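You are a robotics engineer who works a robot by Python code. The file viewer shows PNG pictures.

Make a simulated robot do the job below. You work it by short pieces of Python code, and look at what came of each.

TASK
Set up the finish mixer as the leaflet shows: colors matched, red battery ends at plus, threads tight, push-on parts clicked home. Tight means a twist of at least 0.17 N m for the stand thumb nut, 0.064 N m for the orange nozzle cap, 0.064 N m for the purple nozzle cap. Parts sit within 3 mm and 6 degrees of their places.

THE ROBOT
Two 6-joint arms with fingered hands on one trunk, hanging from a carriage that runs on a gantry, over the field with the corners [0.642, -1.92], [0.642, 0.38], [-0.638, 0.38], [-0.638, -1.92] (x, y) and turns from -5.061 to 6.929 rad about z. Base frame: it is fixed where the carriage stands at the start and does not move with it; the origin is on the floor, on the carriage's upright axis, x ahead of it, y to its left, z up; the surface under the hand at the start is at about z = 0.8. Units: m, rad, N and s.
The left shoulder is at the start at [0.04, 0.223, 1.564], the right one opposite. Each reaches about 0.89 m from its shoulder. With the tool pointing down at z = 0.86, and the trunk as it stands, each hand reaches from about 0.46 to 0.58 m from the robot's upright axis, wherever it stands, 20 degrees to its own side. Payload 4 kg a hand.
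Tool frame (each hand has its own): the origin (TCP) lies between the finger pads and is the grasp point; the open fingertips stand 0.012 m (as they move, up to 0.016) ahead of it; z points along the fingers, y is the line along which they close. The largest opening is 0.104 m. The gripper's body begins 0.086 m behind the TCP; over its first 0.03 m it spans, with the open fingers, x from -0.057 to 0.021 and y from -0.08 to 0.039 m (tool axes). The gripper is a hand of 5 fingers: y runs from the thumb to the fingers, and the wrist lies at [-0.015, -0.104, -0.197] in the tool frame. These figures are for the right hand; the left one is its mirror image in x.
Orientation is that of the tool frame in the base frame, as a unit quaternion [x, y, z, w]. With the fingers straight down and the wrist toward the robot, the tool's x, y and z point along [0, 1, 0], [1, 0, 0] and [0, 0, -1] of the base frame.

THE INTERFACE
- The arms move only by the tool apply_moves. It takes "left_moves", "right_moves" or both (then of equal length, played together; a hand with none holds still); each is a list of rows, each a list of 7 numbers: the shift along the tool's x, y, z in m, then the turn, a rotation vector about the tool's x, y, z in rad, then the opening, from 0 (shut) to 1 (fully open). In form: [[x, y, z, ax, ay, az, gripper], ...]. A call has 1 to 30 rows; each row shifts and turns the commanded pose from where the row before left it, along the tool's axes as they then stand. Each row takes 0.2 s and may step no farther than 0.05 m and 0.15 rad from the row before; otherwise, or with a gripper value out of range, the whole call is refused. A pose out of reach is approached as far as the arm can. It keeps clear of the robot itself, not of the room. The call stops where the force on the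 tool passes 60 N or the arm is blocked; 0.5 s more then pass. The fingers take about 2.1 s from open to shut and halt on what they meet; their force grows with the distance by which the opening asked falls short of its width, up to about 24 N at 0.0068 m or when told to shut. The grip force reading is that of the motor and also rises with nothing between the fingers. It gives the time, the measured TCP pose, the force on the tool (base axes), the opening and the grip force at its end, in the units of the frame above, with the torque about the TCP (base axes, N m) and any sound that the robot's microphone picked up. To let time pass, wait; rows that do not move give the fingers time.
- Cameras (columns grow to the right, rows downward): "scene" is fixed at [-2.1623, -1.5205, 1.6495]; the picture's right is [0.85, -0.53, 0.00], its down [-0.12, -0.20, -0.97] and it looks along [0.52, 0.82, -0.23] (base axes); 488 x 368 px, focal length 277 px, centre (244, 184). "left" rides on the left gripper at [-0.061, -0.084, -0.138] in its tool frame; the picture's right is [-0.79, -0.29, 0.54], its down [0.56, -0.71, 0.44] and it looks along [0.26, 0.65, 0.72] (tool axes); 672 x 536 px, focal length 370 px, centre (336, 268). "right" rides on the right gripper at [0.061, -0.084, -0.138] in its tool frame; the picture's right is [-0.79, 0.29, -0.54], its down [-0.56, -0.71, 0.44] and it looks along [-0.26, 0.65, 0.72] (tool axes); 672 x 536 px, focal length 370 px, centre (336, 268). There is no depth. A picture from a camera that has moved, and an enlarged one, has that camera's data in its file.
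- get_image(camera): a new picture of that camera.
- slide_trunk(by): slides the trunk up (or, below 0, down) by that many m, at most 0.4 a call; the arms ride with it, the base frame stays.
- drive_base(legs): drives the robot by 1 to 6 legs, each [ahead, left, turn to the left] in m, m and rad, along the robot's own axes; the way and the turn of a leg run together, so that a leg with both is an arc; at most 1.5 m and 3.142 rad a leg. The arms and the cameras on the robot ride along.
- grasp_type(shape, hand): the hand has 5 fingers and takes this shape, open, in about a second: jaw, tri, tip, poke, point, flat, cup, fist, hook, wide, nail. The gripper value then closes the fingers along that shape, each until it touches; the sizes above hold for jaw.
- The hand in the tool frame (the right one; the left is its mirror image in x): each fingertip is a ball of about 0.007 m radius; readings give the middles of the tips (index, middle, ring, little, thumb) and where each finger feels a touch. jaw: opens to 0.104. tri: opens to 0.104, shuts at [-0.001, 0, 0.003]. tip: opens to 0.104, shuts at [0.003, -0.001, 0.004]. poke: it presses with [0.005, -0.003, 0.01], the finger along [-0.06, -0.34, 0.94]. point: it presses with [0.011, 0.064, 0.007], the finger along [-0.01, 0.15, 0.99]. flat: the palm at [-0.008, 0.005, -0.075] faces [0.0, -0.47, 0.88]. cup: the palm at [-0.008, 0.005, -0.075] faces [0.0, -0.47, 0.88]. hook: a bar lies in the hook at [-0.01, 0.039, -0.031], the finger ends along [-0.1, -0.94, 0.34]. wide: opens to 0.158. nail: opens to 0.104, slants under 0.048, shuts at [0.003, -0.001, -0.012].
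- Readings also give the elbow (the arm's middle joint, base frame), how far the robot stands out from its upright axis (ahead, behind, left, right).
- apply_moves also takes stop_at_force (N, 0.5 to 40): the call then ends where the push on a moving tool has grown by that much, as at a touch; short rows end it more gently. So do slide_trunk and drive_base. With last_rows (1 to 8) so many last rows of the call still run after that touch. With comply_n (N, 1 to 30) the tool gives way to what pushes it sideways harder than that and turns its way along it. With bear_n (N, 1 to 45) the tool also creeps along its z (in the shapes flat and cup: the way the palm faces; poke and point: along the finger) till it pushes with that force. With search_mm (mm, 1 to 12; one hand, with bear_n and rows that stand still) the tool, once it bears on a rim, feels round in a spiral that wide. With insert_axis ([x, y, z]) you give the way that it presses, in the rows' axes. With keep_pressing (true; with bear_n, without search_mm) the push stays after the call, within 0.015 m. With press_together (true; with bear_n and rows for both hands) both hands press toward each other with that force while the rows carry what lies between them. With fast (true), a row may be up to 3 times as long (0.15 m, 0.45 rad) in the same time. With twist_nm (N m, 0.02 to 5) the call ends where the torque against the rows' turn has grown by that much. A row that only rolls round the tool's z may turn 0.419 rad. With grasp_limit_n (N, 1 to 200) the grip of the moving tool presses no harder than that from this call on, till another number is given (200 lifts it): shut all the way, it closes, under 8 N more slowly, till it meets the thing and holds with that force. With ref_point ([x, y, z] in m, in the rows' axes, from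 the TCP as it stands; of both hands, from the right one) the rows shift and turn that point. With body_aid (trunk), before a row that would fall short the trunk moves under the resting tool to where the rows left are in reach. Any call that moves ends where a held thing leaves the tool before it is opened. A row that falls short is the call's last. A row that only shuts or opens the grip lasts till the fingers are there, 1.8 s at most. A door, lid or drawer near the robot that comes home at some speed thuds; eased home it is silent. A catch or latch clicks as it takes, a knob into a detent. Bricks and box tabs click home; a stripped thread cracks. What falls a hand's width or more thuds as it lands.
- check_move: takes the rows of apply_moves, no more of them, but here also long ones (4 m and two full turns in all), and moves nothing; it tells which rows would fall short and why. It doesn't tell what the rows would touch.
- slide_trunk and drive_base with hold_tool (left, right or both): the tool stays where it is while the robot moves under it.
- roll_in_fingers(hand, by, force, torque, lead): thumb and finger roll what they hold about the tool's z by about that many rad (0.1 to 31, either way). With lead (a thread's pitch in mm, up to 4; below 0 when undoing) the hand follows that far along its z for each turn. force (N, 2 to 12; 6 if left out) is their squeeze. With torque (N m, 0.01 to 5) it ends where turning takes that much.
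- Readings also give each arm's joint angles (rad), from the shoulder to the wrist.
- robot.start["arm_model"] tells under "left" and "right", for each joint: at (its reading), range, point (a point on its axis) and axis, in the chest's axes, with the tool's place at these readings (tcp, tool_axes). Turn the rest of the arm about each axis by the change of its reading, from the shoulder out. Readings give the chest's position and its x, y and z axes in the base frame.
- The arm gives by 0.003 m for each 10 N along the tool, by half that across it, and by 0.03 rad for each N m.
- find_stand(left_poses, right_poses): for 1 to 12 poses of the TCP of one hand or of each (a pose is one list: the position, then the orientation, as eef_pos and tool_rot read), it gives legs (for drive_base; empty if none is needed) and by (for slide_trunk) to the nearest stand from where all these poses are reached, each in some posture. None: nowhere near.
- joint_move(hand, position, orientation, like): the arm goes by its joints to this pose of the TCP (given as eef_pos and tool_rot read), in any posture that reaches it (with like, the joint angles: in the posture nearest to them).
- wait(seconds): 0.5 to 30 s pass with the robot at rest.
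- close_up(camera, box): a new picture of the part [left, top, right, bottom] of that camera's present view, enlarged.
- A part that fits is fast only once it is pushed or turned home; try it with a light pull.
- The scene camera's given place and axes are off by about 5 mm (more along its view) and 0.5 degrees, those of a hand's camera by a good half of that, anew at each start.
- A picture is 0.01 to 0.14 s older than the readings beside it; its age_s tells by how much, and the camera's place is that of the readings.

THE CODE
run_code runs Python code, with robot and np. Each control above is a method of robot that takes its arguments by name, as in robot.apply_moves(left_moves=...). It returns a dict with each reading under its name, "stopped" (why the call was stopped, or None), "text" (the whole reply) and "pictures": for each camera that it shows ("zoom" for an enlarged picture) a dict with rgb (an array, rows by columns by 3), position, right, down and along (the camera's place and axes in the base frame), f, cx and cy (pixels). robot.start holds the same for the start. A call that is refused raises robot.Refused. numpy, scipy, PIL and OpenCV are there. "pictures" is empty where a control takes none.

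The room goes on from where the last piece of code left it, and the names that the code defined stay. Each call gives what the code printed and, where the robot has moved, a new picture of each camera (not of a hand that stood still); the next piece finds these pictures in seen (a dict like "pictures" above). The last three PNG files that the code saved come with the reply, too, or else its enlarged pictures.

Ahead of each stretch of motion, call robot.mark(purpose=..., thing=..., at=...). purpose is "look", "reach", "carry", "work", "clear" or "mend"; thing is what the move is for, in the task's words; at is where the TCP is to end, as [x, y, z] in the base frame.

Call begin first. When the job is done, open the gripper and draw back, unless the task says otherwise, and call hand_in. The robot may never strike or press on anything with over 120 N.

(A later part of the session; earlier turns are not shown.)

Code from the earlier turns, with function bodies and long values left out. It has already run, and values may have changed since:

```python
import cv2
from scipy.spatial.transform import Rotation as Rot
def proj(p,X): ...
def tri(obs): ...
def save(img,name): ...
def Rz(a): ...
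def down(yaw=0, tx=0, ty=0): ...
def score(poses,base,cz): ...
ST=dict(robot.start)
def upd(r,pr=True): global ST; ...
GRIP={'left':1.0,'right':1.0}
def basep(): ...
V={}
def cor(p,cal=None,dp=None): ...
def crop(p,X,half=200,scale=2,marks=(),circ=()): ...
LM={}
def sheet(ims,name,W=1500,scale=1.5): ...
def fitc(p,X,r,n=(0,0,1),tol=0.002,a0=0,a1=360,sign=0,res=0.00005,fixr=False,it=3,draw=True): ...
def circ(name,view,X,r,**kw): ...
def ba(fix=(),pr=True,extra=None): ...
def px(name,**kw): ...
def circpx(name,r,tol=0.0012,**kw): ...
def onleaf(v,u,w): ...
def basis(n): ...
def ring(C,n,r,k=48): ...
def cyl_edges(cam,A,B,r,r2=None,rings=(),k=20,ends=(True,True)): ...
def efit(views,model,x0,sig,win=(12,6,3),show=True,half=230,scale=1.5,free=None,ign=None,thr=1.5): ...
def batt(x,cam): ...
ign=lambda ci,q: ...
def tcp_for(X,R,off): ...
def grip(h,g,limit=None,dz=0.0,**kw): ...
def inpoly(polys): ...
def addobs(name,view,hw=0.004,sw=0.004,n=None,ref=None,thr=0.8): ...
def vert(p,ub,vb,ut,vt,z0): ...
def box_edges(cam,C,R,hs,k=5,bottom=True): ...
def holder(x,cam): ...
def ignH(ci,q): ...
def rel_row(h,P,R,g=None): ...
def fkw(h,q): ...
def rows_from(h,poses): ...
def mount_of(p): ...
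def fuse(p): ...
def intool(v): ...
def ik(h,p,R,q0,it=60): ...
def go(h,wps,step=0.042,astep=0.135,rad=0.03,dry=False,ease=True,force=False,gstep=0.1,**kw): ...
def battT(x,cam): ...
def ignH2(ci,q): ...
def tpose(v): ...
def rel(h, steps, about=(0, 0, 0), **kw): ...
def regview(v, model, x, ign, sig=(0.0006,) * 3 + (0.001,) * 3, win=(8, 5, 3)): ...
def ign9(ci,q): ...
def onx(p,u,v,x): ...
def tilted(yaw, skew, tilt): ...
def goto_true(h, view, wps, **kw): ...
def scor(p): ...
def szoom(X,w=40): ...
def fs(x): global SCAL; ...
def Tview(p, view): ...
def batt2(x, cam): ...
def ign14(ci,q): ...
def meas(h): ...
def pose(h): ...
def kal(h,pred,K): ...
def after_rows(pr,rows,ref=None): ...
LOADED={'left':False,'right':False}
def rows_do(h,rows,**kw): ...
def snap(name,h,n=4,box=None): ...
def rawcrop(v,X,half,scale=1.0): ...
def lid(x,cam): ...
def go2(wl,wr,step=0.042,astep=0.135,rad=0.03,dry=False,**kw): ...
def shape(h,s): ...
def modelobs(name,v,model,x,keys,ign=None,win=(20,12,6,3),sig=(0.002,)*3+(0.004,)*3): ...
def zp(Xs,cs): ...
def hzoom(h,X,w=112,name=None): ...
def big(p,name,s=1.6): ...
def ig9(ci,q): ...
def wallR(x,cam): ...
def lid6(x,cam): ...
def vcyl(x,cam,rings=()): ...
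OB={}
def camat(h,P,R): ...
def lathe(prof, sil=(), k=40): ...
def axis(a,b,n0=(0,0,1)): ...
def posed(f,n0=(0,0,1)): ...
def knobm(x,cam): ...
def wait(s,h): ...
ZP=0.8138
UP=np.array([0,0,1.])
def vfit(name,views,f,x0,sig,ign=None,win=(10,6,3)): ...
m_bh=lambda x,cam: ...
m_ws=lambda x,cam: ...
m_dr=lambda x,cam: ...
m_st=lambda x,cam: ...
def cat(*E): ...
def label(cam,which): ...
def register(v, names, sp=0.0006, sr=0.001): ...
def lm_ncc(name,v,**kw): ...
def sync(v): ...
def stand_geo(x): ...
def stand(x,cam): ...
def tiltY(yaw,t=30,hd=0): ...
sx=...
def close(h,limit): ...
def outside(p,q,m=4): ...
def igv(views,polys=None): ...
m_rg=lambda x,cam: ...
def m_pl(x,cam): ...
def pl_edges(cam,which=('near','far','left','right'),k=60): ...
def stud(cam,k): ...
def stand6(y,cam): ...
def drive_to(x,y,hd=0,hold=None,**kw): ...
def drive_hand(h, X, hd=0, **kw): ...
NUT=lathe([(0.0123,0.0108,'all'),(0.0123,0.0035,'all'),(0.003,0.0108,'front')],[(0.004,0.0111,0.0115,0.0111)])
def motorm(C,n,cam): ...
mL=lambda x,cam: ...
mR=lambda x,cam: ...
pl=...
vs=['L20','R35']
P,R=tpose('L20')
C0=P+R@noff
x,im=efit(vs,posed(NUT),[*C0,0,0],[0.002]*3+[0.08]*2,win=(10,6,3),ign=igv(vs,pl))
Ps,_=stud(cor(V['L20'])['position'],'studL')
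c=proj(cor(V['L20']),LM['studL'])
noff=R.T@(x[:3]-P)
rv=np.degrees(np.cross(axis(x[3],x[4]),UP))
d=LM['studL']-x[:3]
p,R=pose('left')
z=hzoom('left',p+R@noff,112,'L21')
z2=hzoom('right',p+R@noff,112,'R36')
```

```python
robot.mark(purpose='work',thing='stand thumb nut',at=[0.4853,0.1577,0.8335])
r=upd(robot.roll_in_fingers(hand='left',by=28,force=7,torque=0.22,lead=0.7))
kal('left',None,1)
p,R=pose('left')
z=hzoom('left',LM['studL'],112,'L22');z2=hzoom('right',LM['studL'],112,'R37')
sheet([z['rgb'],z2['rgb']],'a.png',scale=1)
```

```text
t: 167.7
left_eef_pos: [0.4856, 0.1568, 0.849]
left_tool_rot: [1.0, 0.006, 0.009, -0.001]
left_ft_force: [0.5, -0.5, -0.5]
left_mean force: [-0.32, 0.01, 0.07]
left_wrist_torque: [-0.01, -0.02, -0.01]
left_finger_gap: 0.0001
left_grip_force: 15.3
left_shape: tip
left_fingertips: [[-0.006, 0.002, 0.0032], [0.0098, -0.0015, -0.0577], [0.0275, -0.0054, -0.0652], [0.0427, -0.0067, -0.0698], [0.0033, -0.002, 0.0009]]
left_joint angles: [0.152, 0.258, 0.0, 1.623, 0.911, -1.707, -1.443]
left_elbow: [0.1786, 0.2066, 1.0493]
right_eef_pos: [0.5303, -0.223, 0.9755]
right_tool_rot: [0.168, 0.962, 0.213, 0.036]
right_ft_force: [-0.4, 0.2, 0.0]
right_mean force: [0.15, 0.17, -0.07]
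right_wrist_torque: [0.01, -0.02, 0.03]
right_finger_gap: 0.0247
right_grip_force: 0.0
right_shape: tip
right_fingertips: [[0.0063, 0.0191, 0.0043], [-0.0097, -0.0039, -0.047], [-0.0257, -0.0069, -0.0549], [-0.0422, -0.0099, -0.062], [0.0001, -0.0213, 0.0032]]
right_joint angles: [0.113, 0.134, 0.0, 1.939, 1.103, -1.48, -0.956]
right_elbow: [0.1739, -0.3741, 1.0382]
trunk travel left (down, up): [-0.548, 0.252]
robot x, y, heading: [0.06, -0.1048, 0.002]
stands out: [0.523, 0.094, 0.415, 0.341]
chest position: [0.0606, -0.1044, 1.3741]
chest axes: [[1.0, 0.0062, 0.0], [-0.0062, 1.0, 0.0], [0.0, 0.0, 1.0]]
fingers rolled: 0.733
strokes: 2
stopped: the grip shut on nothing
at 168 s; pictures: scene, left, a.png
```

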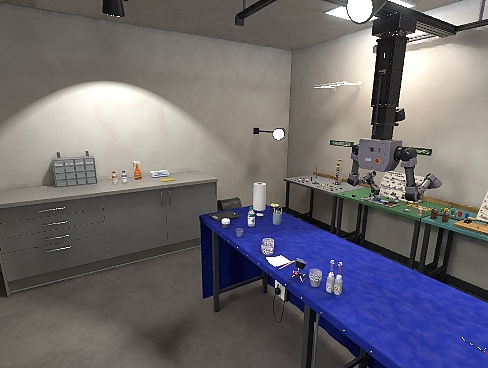

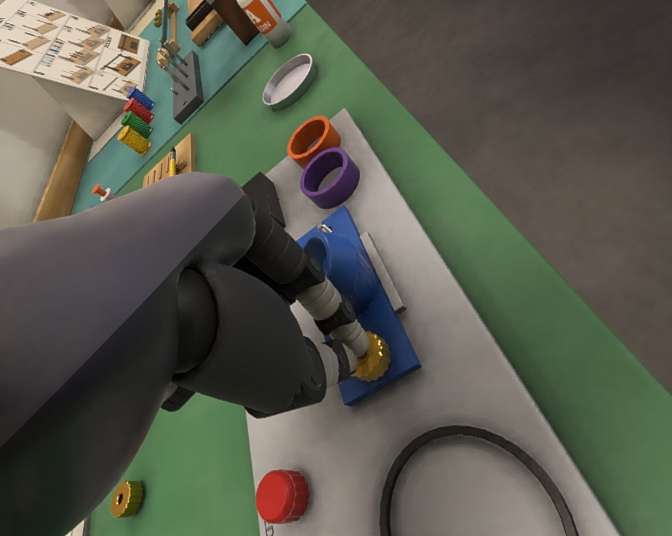

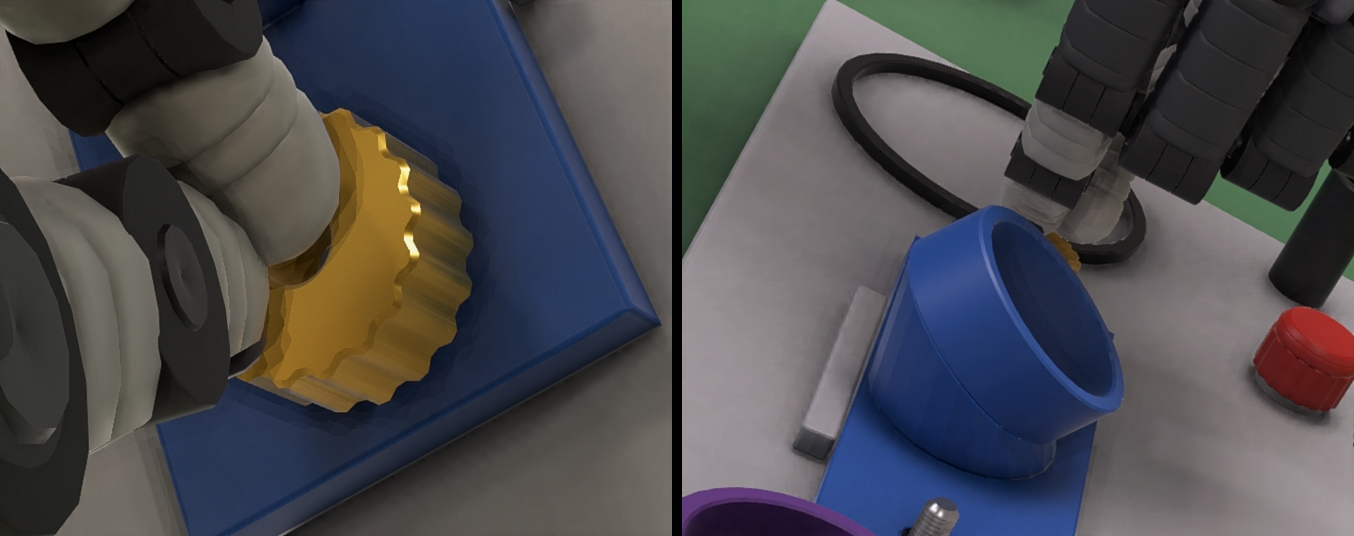

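```python
print(r.keys())
print({k:r[k] for k in r if k not in('text','pictures') and 'left' not in k and 'right' not in k})
GRIP['left']=0.0
snap('L23','left');snap('R38','right')
big(V['L23'],'a.png',0.55);big(V['R38'],'b.png',0.55)
```

```text
dict_keys(['stopped', 'text', 't', 'left_eef_pos', 'left_tool_rot', 'left_ft_force', 'left_mean force', 'left_wrist_torque', 'left_finger_gap', 'left_grip_force', 'left_shape', 'left_fingertips', 'left_joint angles', 'left_elbow', 'right_eef_pos', 'right_tool_rot', 'right_ft_force', 'right_mean force', 'right_wrist_torque', 'right_finger_gap', 'right_grip_force', 'right_shape', 'right_fingertips', 'right_joint angles', 'right_elbow', 'trunk travel left (down, up)', 'robot x, y, heading', 'stands out', 'chest position', 'chest axes', 'fingers rolled', 'strokes', 'pictures'])
{'stopped': 'the grip shut on nothing', 't': 167.7, 'robot x, y, heading': [0.06, -0.1048, 0.002], 'stands out': [0.523, 0.094, 0.415, 0.341], 'chest position': [0.0606, -0.1044, 1.3741], 'chest axes': [[1.0, 0.0062, 0.0], [-0.0062, 1.0, 0.0], [0.0, 0.0, 1.0]], 'fingers rolled': 0.733, 'strokes': 2}
at 168 s; pictures: a.png, b.png
```

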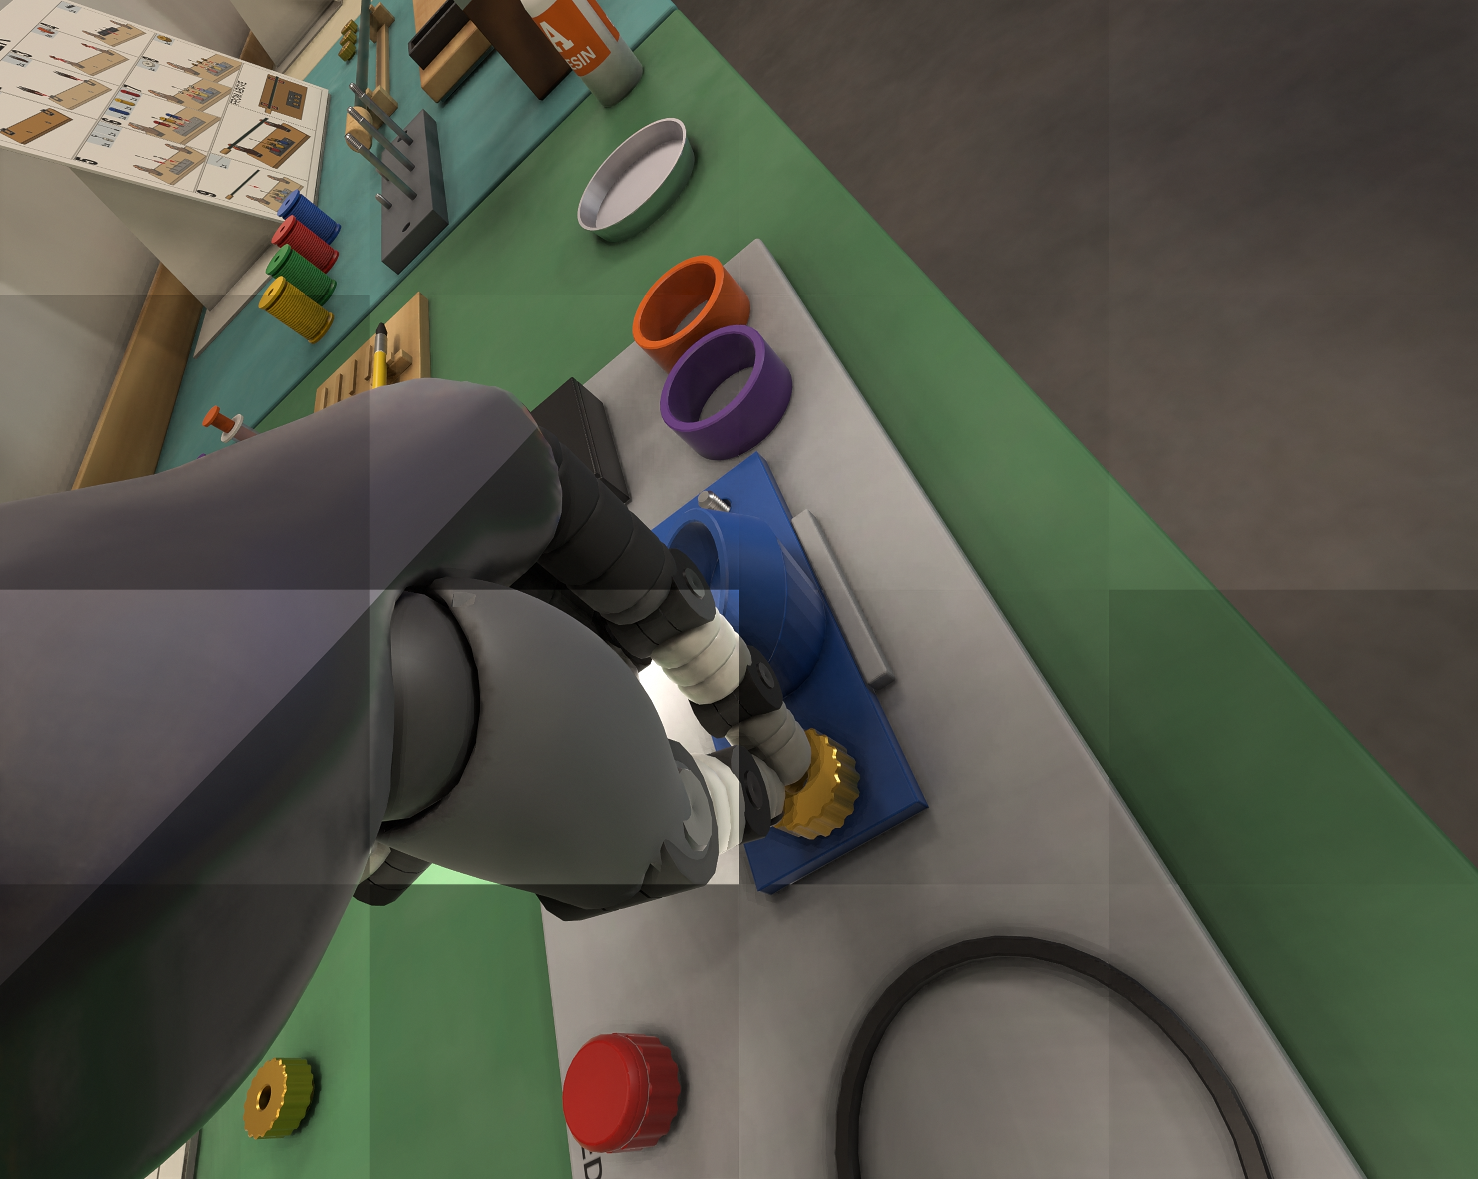

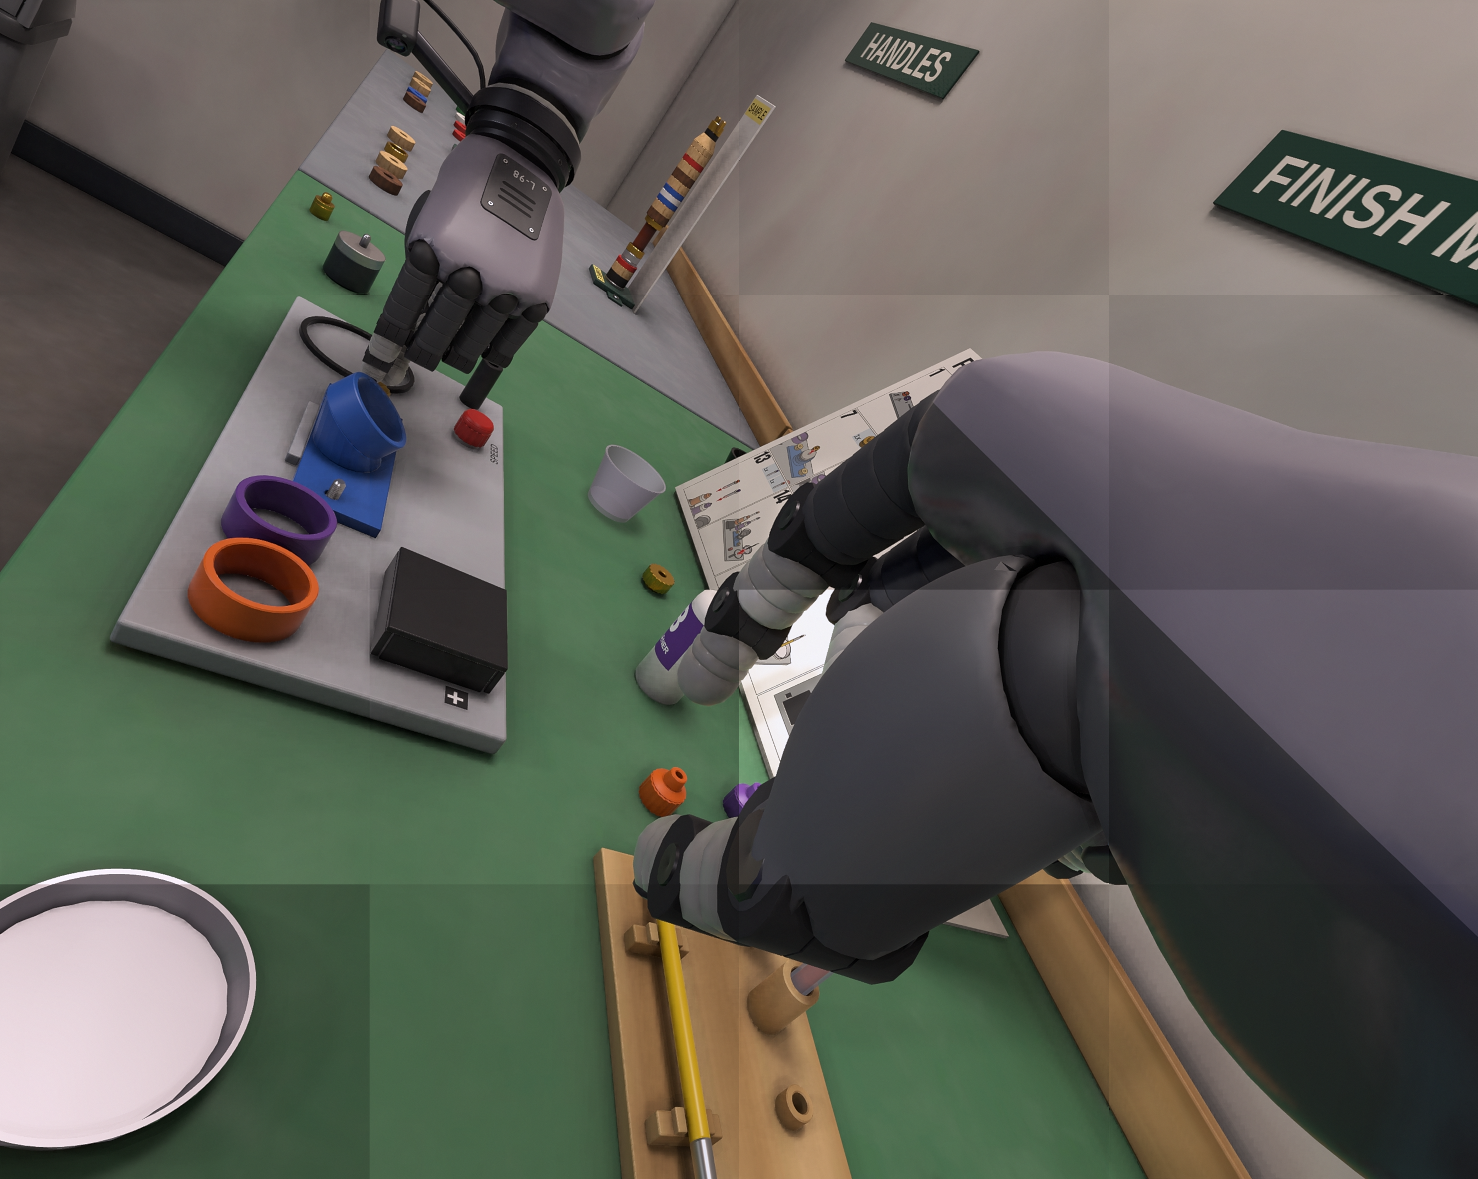

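```python
PC=np.array([*OB['pl'][:2],ZP])
def plate_model(cam,parts=('rgP','rgO','dr','edges')):
    E=[]
    for k in parts:
        if k in('rgP','rgO'): E.append(m_rg(OB[k],cam))
        elif k=='dr': E.append(m_dr(OB[k],cam))
        elif k=='bh': E.append(m_bh(OB[k],cam))
        elif k=='edges': E.append(pl_edges(cam))
        elif k in('L','R'): E.append(label(cam,k))
        else: E.append(stud(cam,k))
    return cat(*E)
def moved(f):
    def m(x,cam):
        E=Rz(x[2]);t=np.array([x[0],x[1],0]);P,T=f(E.T@(cam-PC-t)+PC);return (P-PC)@E.T+PC+t,T@E.T
    return m
HL=np.array([(0,480),(400,370),(545,395),(785,650),(820,740),(810,790),(770,850),(720,890),(560,930),(350,915),(140,1179),(0,1179)])/0.55
HRL=np.array([(360,360),(400,240),(470,100),(600,100),(560,310),(500,405),(400,395)])/0.55
pl={'L23':[HL],'R38':[HRL]}
vs=['L23','R38']
x,im=efit(vs,moved(lambda cam:plate_model(cam)),[0,0,0],[0.005,0.005,0.03],win=(25,14,8,4),ign=igv(vs,pl))
print(x*1e3)
ims=[]
for v in vs:
    p=cor(V[v]);Pm,_=moved(lambda cam:plate_model(cam,('rgP','rgO','dr','edges','bh','R','studR')))(x,p['position']);I=p['rgb'].copy()
    for a in proj(p,Pm): cv2.circle(I,(int(a[0]),int(a[1])),2,(0,255,255),-1)
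    Pm,_=NUT(OB['nut2'][:3],UP,p['position'])
    for a in proj(p,Pm): cv2.circle(I,(int(a[0]),int(a[1])),1,(0,255,255),-1)
    ims.append(I)
save(cv2.resize(ims[0][300:,400:],None,fx=0.65,fy=0.65,interpolation=cv2.INTER_AREA),'a.png');save(ims[1][400:1500,150:1350],'b.png')
```

```text
[-0.141  -0.1298 -0.2674]
at 168 s; pictures: a.png, b.png
```

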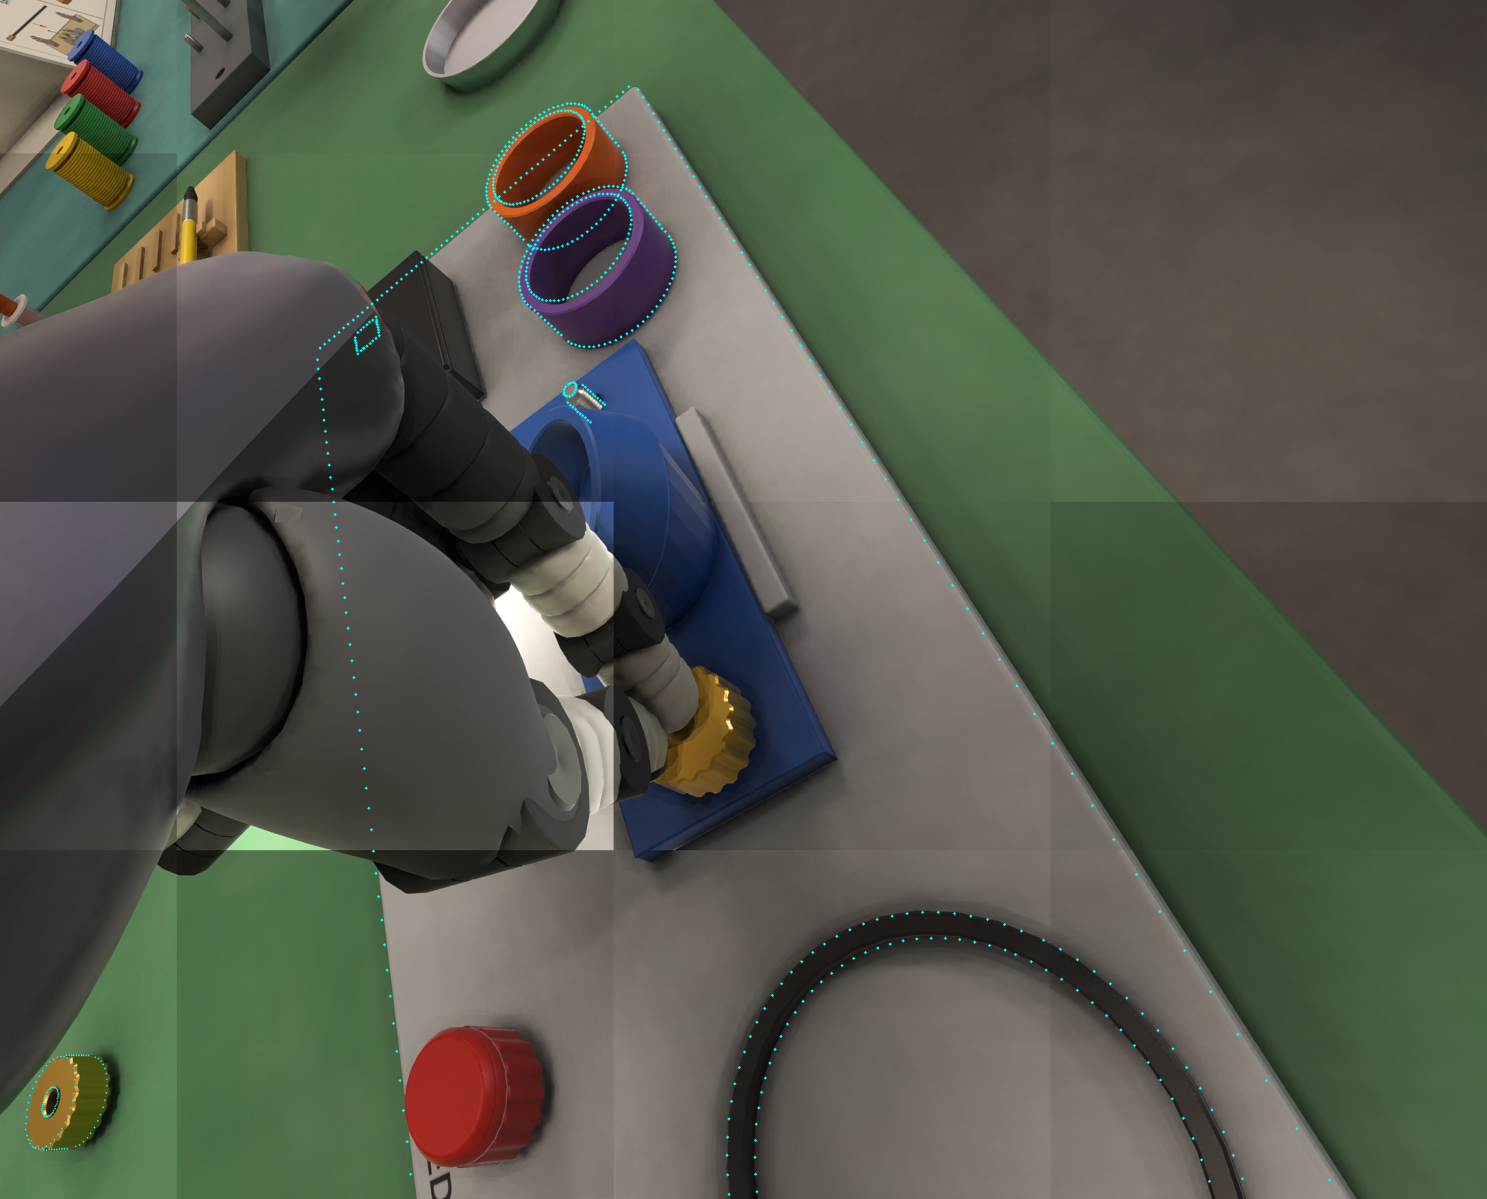

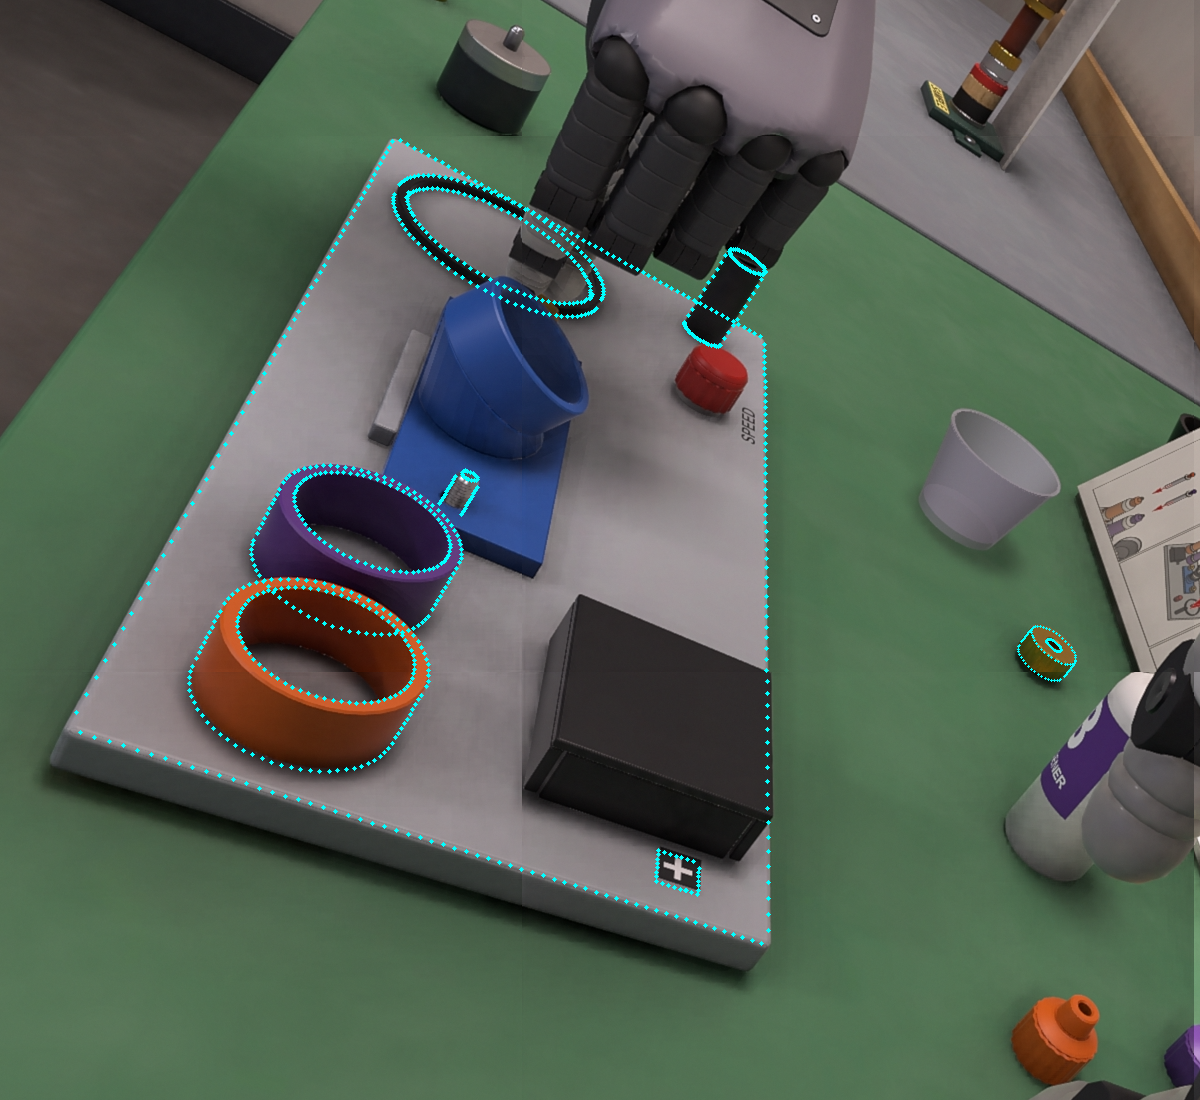

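```python
regview('L23',lambda x,cam:plate_model(cam,('rgP','rgO','dr','edges','studR')),None,igv(['L23'],{'L23':[HL]}))
V['L22']['dp']=V['L23']['dp']+np.r_[V['L23']['tp']-V['L22']['tp'],Rot.from_matrix(V['L23']['tR']@V['L22']['tR'].T).as_rotvec()]
pl={'L22':[np.array([(0,0),(260,0),(300,70),(340,160),(338,230),(275,275),(265,340),(235,380),(230,440),(0,500)])]}
x,im=efit(['L22'],posed(NUT),[*LM['studL'][:2],0.822,0,0],[0.0003,0.0003,0.003,0.02,0.02],win=(14,8,4),ign=igv(['L22'],pl));print(x)
V['L21']['dp']=np.zeros(6)
pl={'L21':[np.array([(150,0),(360,0),(345,100),(290,85),(200,115)]),np.array([(0,350),(190,360),(300,328),(380,340),(430,420),(430,536),(0,536)])]}
x1,im1=efit(['L21'],posed(NUT),[*LM['studL'][:2],0.823,0,0],[0.0003,0.0003,0.003,0.02,0.02],win=(14,8,4),ign=igv(['L21'],pl));print(x1)
sheet(im+im1,'a.png',scale=1.2)
```

```text
L23 dp [-0.2355  0.6861  1.1461 -1.5363 -0.4361  0.0539]
[ 0.4822  0.1576  0.8273 -0.0242  0.0213]
[0.4831 0.1554 0.8231 0.0029 0.0262]
at 168 s; pictures: a.png
```

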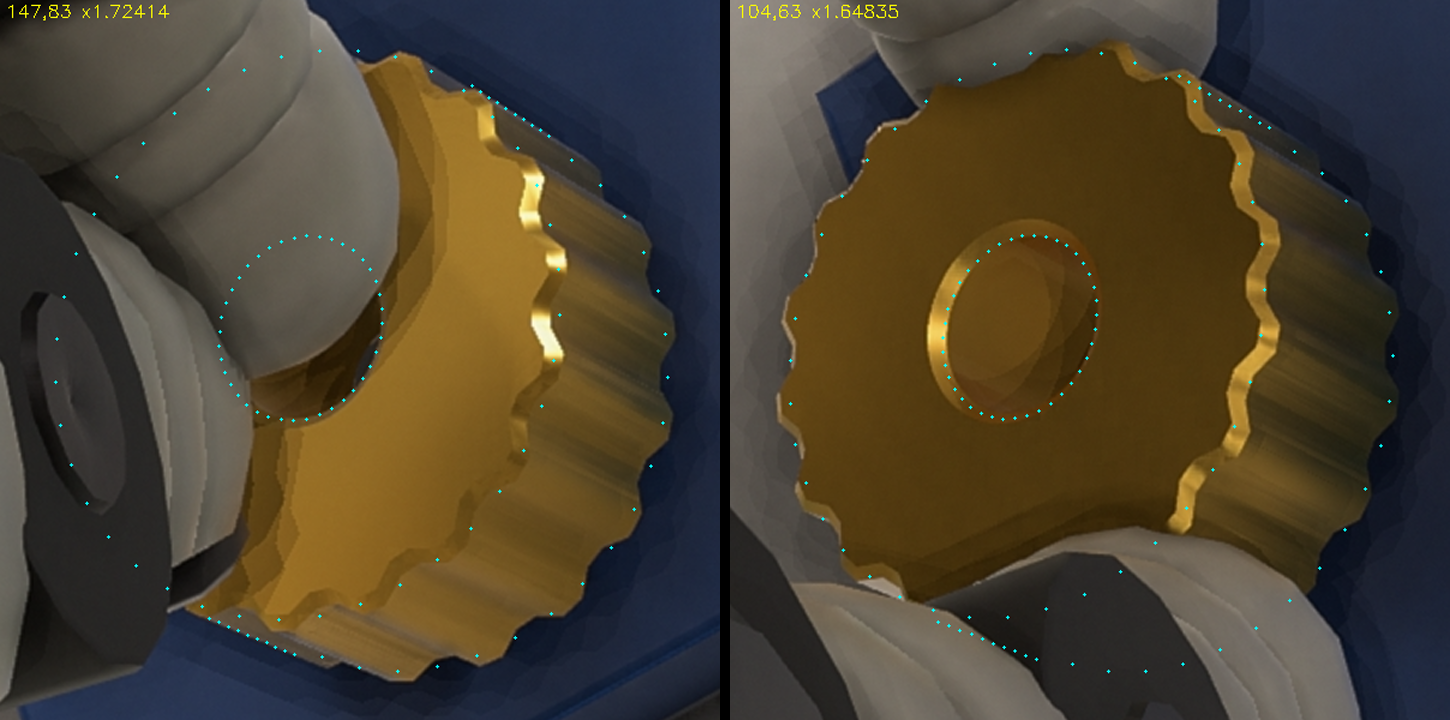

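```python
regview('R38',lambda x,cam:plate_model(cam,('rgP','rgO','dr','edges','studR','bh','R')),None,igv(['R38'],{'R38':[HRL]}))
def samepose(dst,src):
    P,R=tpose(src);V[dst]['dp']=np.r_[P-V[dst]['tp'],Rot.from_matrix(R@V[dst]['tR'].T).as_rotvec()]
hzoom('right',LM['studL']+[0,0,0.005],56,'R39');samepose('R39','R38');samepose('R37','R38');samepose('R36','R35')
ims=[]
for v,zs in(('R36',[0.8233]),('R39',[0.8233,0.8273]),('L22',[0.8233,0.8273])):
  for z in zs:
    p=cor(V[v]);I=p['rgb'].copy();Pm,_=NUT(np.r_[LM['studL'][:2],z],UP,p['position'])
    for a in proj(p,Pm): cv2.circle(I,(int(a[0]),int(a[1])),1,(0,255,255),-1)
    ims.append(I)
sheet(ims,'a.png',scale=1)
```

```text
R38 dp [ 0.0812  1.1678 -1.261   0.9326  0.3761 -1.6658]
at 168 s; pictures: a.png
```

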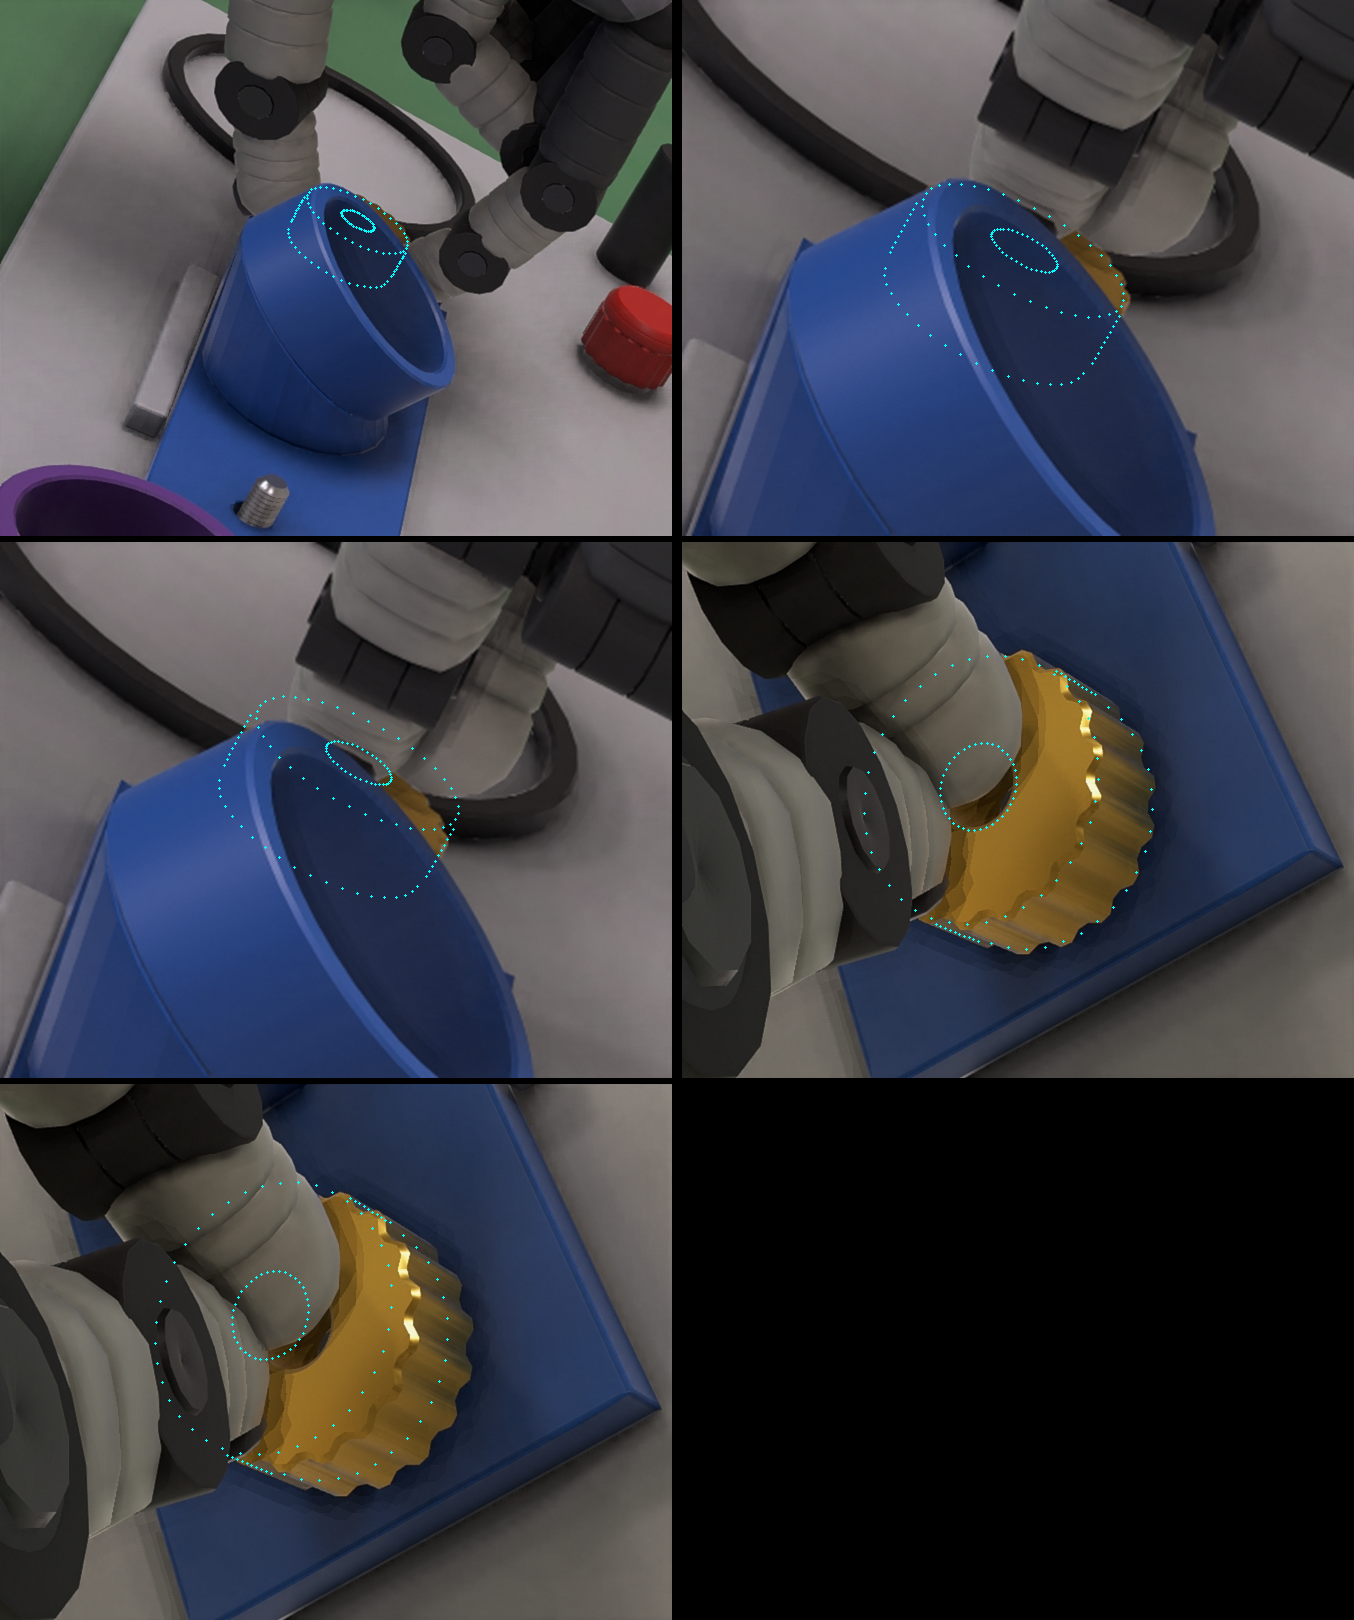

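```python
P,R=tpose('L20')
J={}
for n,a,b in(('dip',(757,640),(750,465)),('pip',(686,551),(893,358)),('tip_ip',(795,875),(405,192))):
    X=tri([(cor(V['L20']),*(np.array(a)/0.55)),(cor(V['R35']),*(np.array(b)/1.6))])
    X0=X[0] if isinstance(X,tuple) else X
    J[n]=R.T@(X0-P);print(n,X,J[n])
print(V['L20']['tips'])
print(sx)
```

```text
dip (array([0.5061, 0.1435, 0.855 ]), [0.00014579915432050974, 0.00014579915432046597]) [-0.015   0.0208 -0.0089]
pip (array([0.5141, 0.1406, 0.8796]), [0.0004366584539457742, 0.0004366584539458023]) [-0.0174  0.029  -0.0335]
tip_ip (array([0.4565, 0.1535, 0.8618]), [0.0003837477127656884, 0.00038374771276574837]) [-0.0078 -0.0293 -0.0157]
[[-0.0071  0.0121  0.0036]
 [ 0.0097 -0.0028 -0.0596]
 [ 0.0274 -0.0038 -0.066 ]
 [ 0.0426 -0.0064 -0.0711]
 [ 0.0003 -0.0183  0.0022]]
[ 0.5622  0.3934  0.7996 -0.0693  0.022   0.0618  0.0059 -0.0041  0.0499  0.0018  0.0354  0.5168  0.022   0.018   0.014 ]
at 168 s; pictures: none, as the robot has not moved
```

```python
SC=np.array([0.4884,0.1061,0.8492]);SN=np.array([0.5,-0.009,0.866]);SN/=np.linalg.norm(SN)
def sock_pts():
    a=np.linspace(0,2*np.pi,120,endpoint=False);u=np.cross([0,1,0],SN);u/=np.linalg.norm(u);v=np.cross(SN,u)
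    P=[SC-SN*d+0.022*(np.cos(a)[:,None]*u+np.sin(a)[:,None]*v) for d in np.arange(0,0.02,0.001)]
    P+=[np.c_[0.481+0.02*np.cos(a),0.106+0.02*np.sin(a),np.full(120,z)] for z in np.arange(0.82,0.832,0.002)]
    return np.vstack(P)
SP=sock_pts()
def fingers(h,op=0.0):
    s=1 if h=='left' else -1
    ch=[([(-0.0071,0.0121+op,0.0036),(-0.008,0.0215+op*0.75,-0.009),(-0.0095,0.030+op*0.45,-0.0335)],[0.0075,0.009,0.0095]),([(0.0003,-0.0183-op,0.0022),(0,-0.029-op*0.8,-0.0157),(0,-0.038-op*0.5,-0.05)],[0.008,0.0105,0.012])]
    P=[];r=[]
    for pts,rr in ch:
        pts=np.array(pts)*[s,1,1]
        for i in range(2):
            for t in np.linspace(0,1,8): P.append(pts[i]*(1-t)+pts[i+1]*t);r.append(rr[i]*(1-t)+rr[i+1]*t)
    return np.array(P),np.array(r)
from scipy.spatial import cKDTree
TS=cKDTree(SP)
def clear(h,X,yaw,op,off):
    R=down(yaw);P=tcp_for(X,R,off);F,r=fingers(h,op);d=TS.query(P+F@R.T)[0]-r;return d.min()
X=np.r_[LM['studL'][:2],0.8225]
for yaw in range(-120,91,10): print(yaw,[round(clear('left',X,yaw,op,noff)*1e3,1) for op in(0,0.004)])
print(robot.start['arm_model']['left'])
```

```text
-120 [np.float64(5.1), np.float64(3.4)]
-110 [np.float64(1.5), np.float64(-0.6)]
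-100 [np.float64(-2.0), np.float64(-4.2)]
-90 [np.float64(-5.2), np.float64(-7.3)]
-80 [np.float64(-7.2), np.float64(-8.5)]
-70 [np.float64(-7.3), np.float64(-8.8)]
-60 [np.float64(-5.4), np.float64(-7.3)]
-50 [np.float64(-2.7), np.float64(-3.9)]
-40 [np.float64(0.9), np.float64(0.4)]
-30 [np.float64(5.0), np.float64(5.0)]
-20 [np.float64(9.3), np.float64(9.7)]
-10 [np.float64(13.5), np.float64(14.4)]
0 [np.float64(17.7), np.float64(18.9)]
10 [np.float64(21.1), np.float64(21.8)]
20 [np.float64(17.6), np.float64(17.8)]
30 [np.float64(13.8), np.float64(13.5)]
40 [np.float64(9.7), np.float64(9.0)]
50 [np.float64(5.3), np.float64(4.4)]
60 [np.float64(1.0), np.float64(-0.4)]
70 [np.float64(-2.8), np.float64(-4.8)]
80 [np.float64(-6.1), np.float64(-8.6)]
90 [np.float64(-8.3), np.float64(-9.9)]
{'at': [0.10577, 0.27332, 0.0, 1.80903, 0.24557, -1.26117, 0.06702], 'range': [[-1.15192, 2.96706], [-0.40143, 2.56563], [0.0, 0.0], [0.03491, 2.51327], [-2.86234, 2.86234], [-2.00713, 2.00713], [-3.00197, 3.00197]], 'point': [[0.04, 0.1524, 0.0], [0.04, 0.223, 0.0], [0.0505, 0.2509, -0.0988], [0.1051, 0.3159, -0.3263], [0.2083, 0.3175, -0.3212], [0.4096, 0.3666, -0.2497], [0.4427, 0.3666, -0.2936]], 'axis': [[0.0, -1.0, 0.0], [0.9944, 0.0, 0.1057], [0.0, 0.0, 0.0], [0.0285, -0.9629, -0.2685], [-0.9423, 0.0637, -0.3286], [-0.0534, -0.9978, -0.0403], [-0.6018, -0.0001, 0.7987]], 'slides': [False, False, False, False, False, False, False], 'tcp': [0.514, 0.3516, -0.4469], 'tool_axes': [[-0.0001, 1.0, 0.0], [1.0, 0.0001, 0.0], [0.0, 0.0, -1.0]]}
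at 168 s; pictures: none, as the robot has not moved
```

```python
X=np.r_[LM['studL'][:2],0.8225]
def yawrange(h,X,off,base,cz,ys=range(-120,121,5)):
    ok=[y for y in ys if score([(h,tcp_for(X,down(y),off),down(y))],base,cz)[0]>0.03]
    return (min(ok),max(ok)) if ok else None
b,cz=basep();print(b,cz)
for bb in [b,(0.06,-0.15,0),(0.06,-0.2,0),(0.06,-0.25,0),(0.12,-0.2,0),(0.0,-0.15,0),(0.12,-0.25,0),(0.2,-0.25,0),(0.06,-0.10,0.2),(0.12,-0.2,0.3),(0.15,-0.22,0.4)]:
    print(bb,yawrange('left',X,noff,np.array(bb),cz))
```

```text
(np.float64(0.0606), np.float64(-0.1044), np.float64(0.006199920559165548)) 1.3741
(np.float64(0.0606), np.float64(-0.1044), np.float64(0.006199920559165548)) (-110, 20)
(0.06, -0.15, 0) (-115, 120)
(0.06, -0.2, 0) (-115, 120)
(0.06, -0.25, 0) (-115, 120)
(0.12, -0.2, 0) (-115, 120)
(0.0, -0.15, 0) (-120, 120)
(0.12, -0.25, 0) (-120, 120)
(0.2, -0.25, 0) (-120, 120)
(0.06, -0.1, 0.2) (-115, -20)
(0.12, -0.2, 0.3) (-100, 25)
(0.15, -0.22, 0.4) (-95, 20)
at 168 s; pictures: none, as the robot has not moved
```

```python
sync('L23');LOADED['left']=False
XN=np.r_[LM['studL'][:2],0.8233]
P0=tcp_for(XN,down(0),noff)
robot.mark(purpose='mend',thing='stand thumb nut',at=list(P0+[0,0,0.025]))
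p,R=pose('left')
go('left',[(p+[0,0.002,0.012],R,0.0),(P0+[0,0,0.03],down(-50),0.2),(P0+[0,0,0.03],down(0),0.34)],rad=0.01,grasp_limit_n=8)
drive_to(0.06,-0.175,hold='left')
go('left',[(tcp_for(XN,down(48),noff)+[0,0,0.016],down(48),0.34)])
snap('L24','left');big(V['L24'],'a.png',0.5);print(ST['left_fingertips'])
```

```text
left t 171.0 pos [0.4858 0.159  0.8651] ypr [ 0.1  0.2 -0.1] F [0.1, -0.2, -0.6] T [-0.04, -0.03, 0.01] gap 0.0357 gf 0.1
  | left joints allow a turn about the tool's z of: [1.92, -0.349]
base [ 0.0603 -0.1773  0.0062] 1.3745 None L [0.4866 0.1591 0.8647] R [ 0.5305 -0.2935  0.9761]
left t 175.2 pos [0.4826 0.159  0.8517] ypr [48.1  0.   0.1] F [-0.2, -0.6, 0.1] T [0.03, 0.0, -0.03] gap 0.0357 gf 0.1
  | left joints allow a turn about the tool's z of: [2.793, -1.396]
[[-0.0082, 0.0241, 0.0046], [0.0106, -0.0042, -0.0469], [0.0261, -0.0076, -0.0549], [0.0413, -0.0097, -0.0622], [-0.0008, -0.0252, 0.003]]
at 175 s; pictures: scene, right, left, a.png
```

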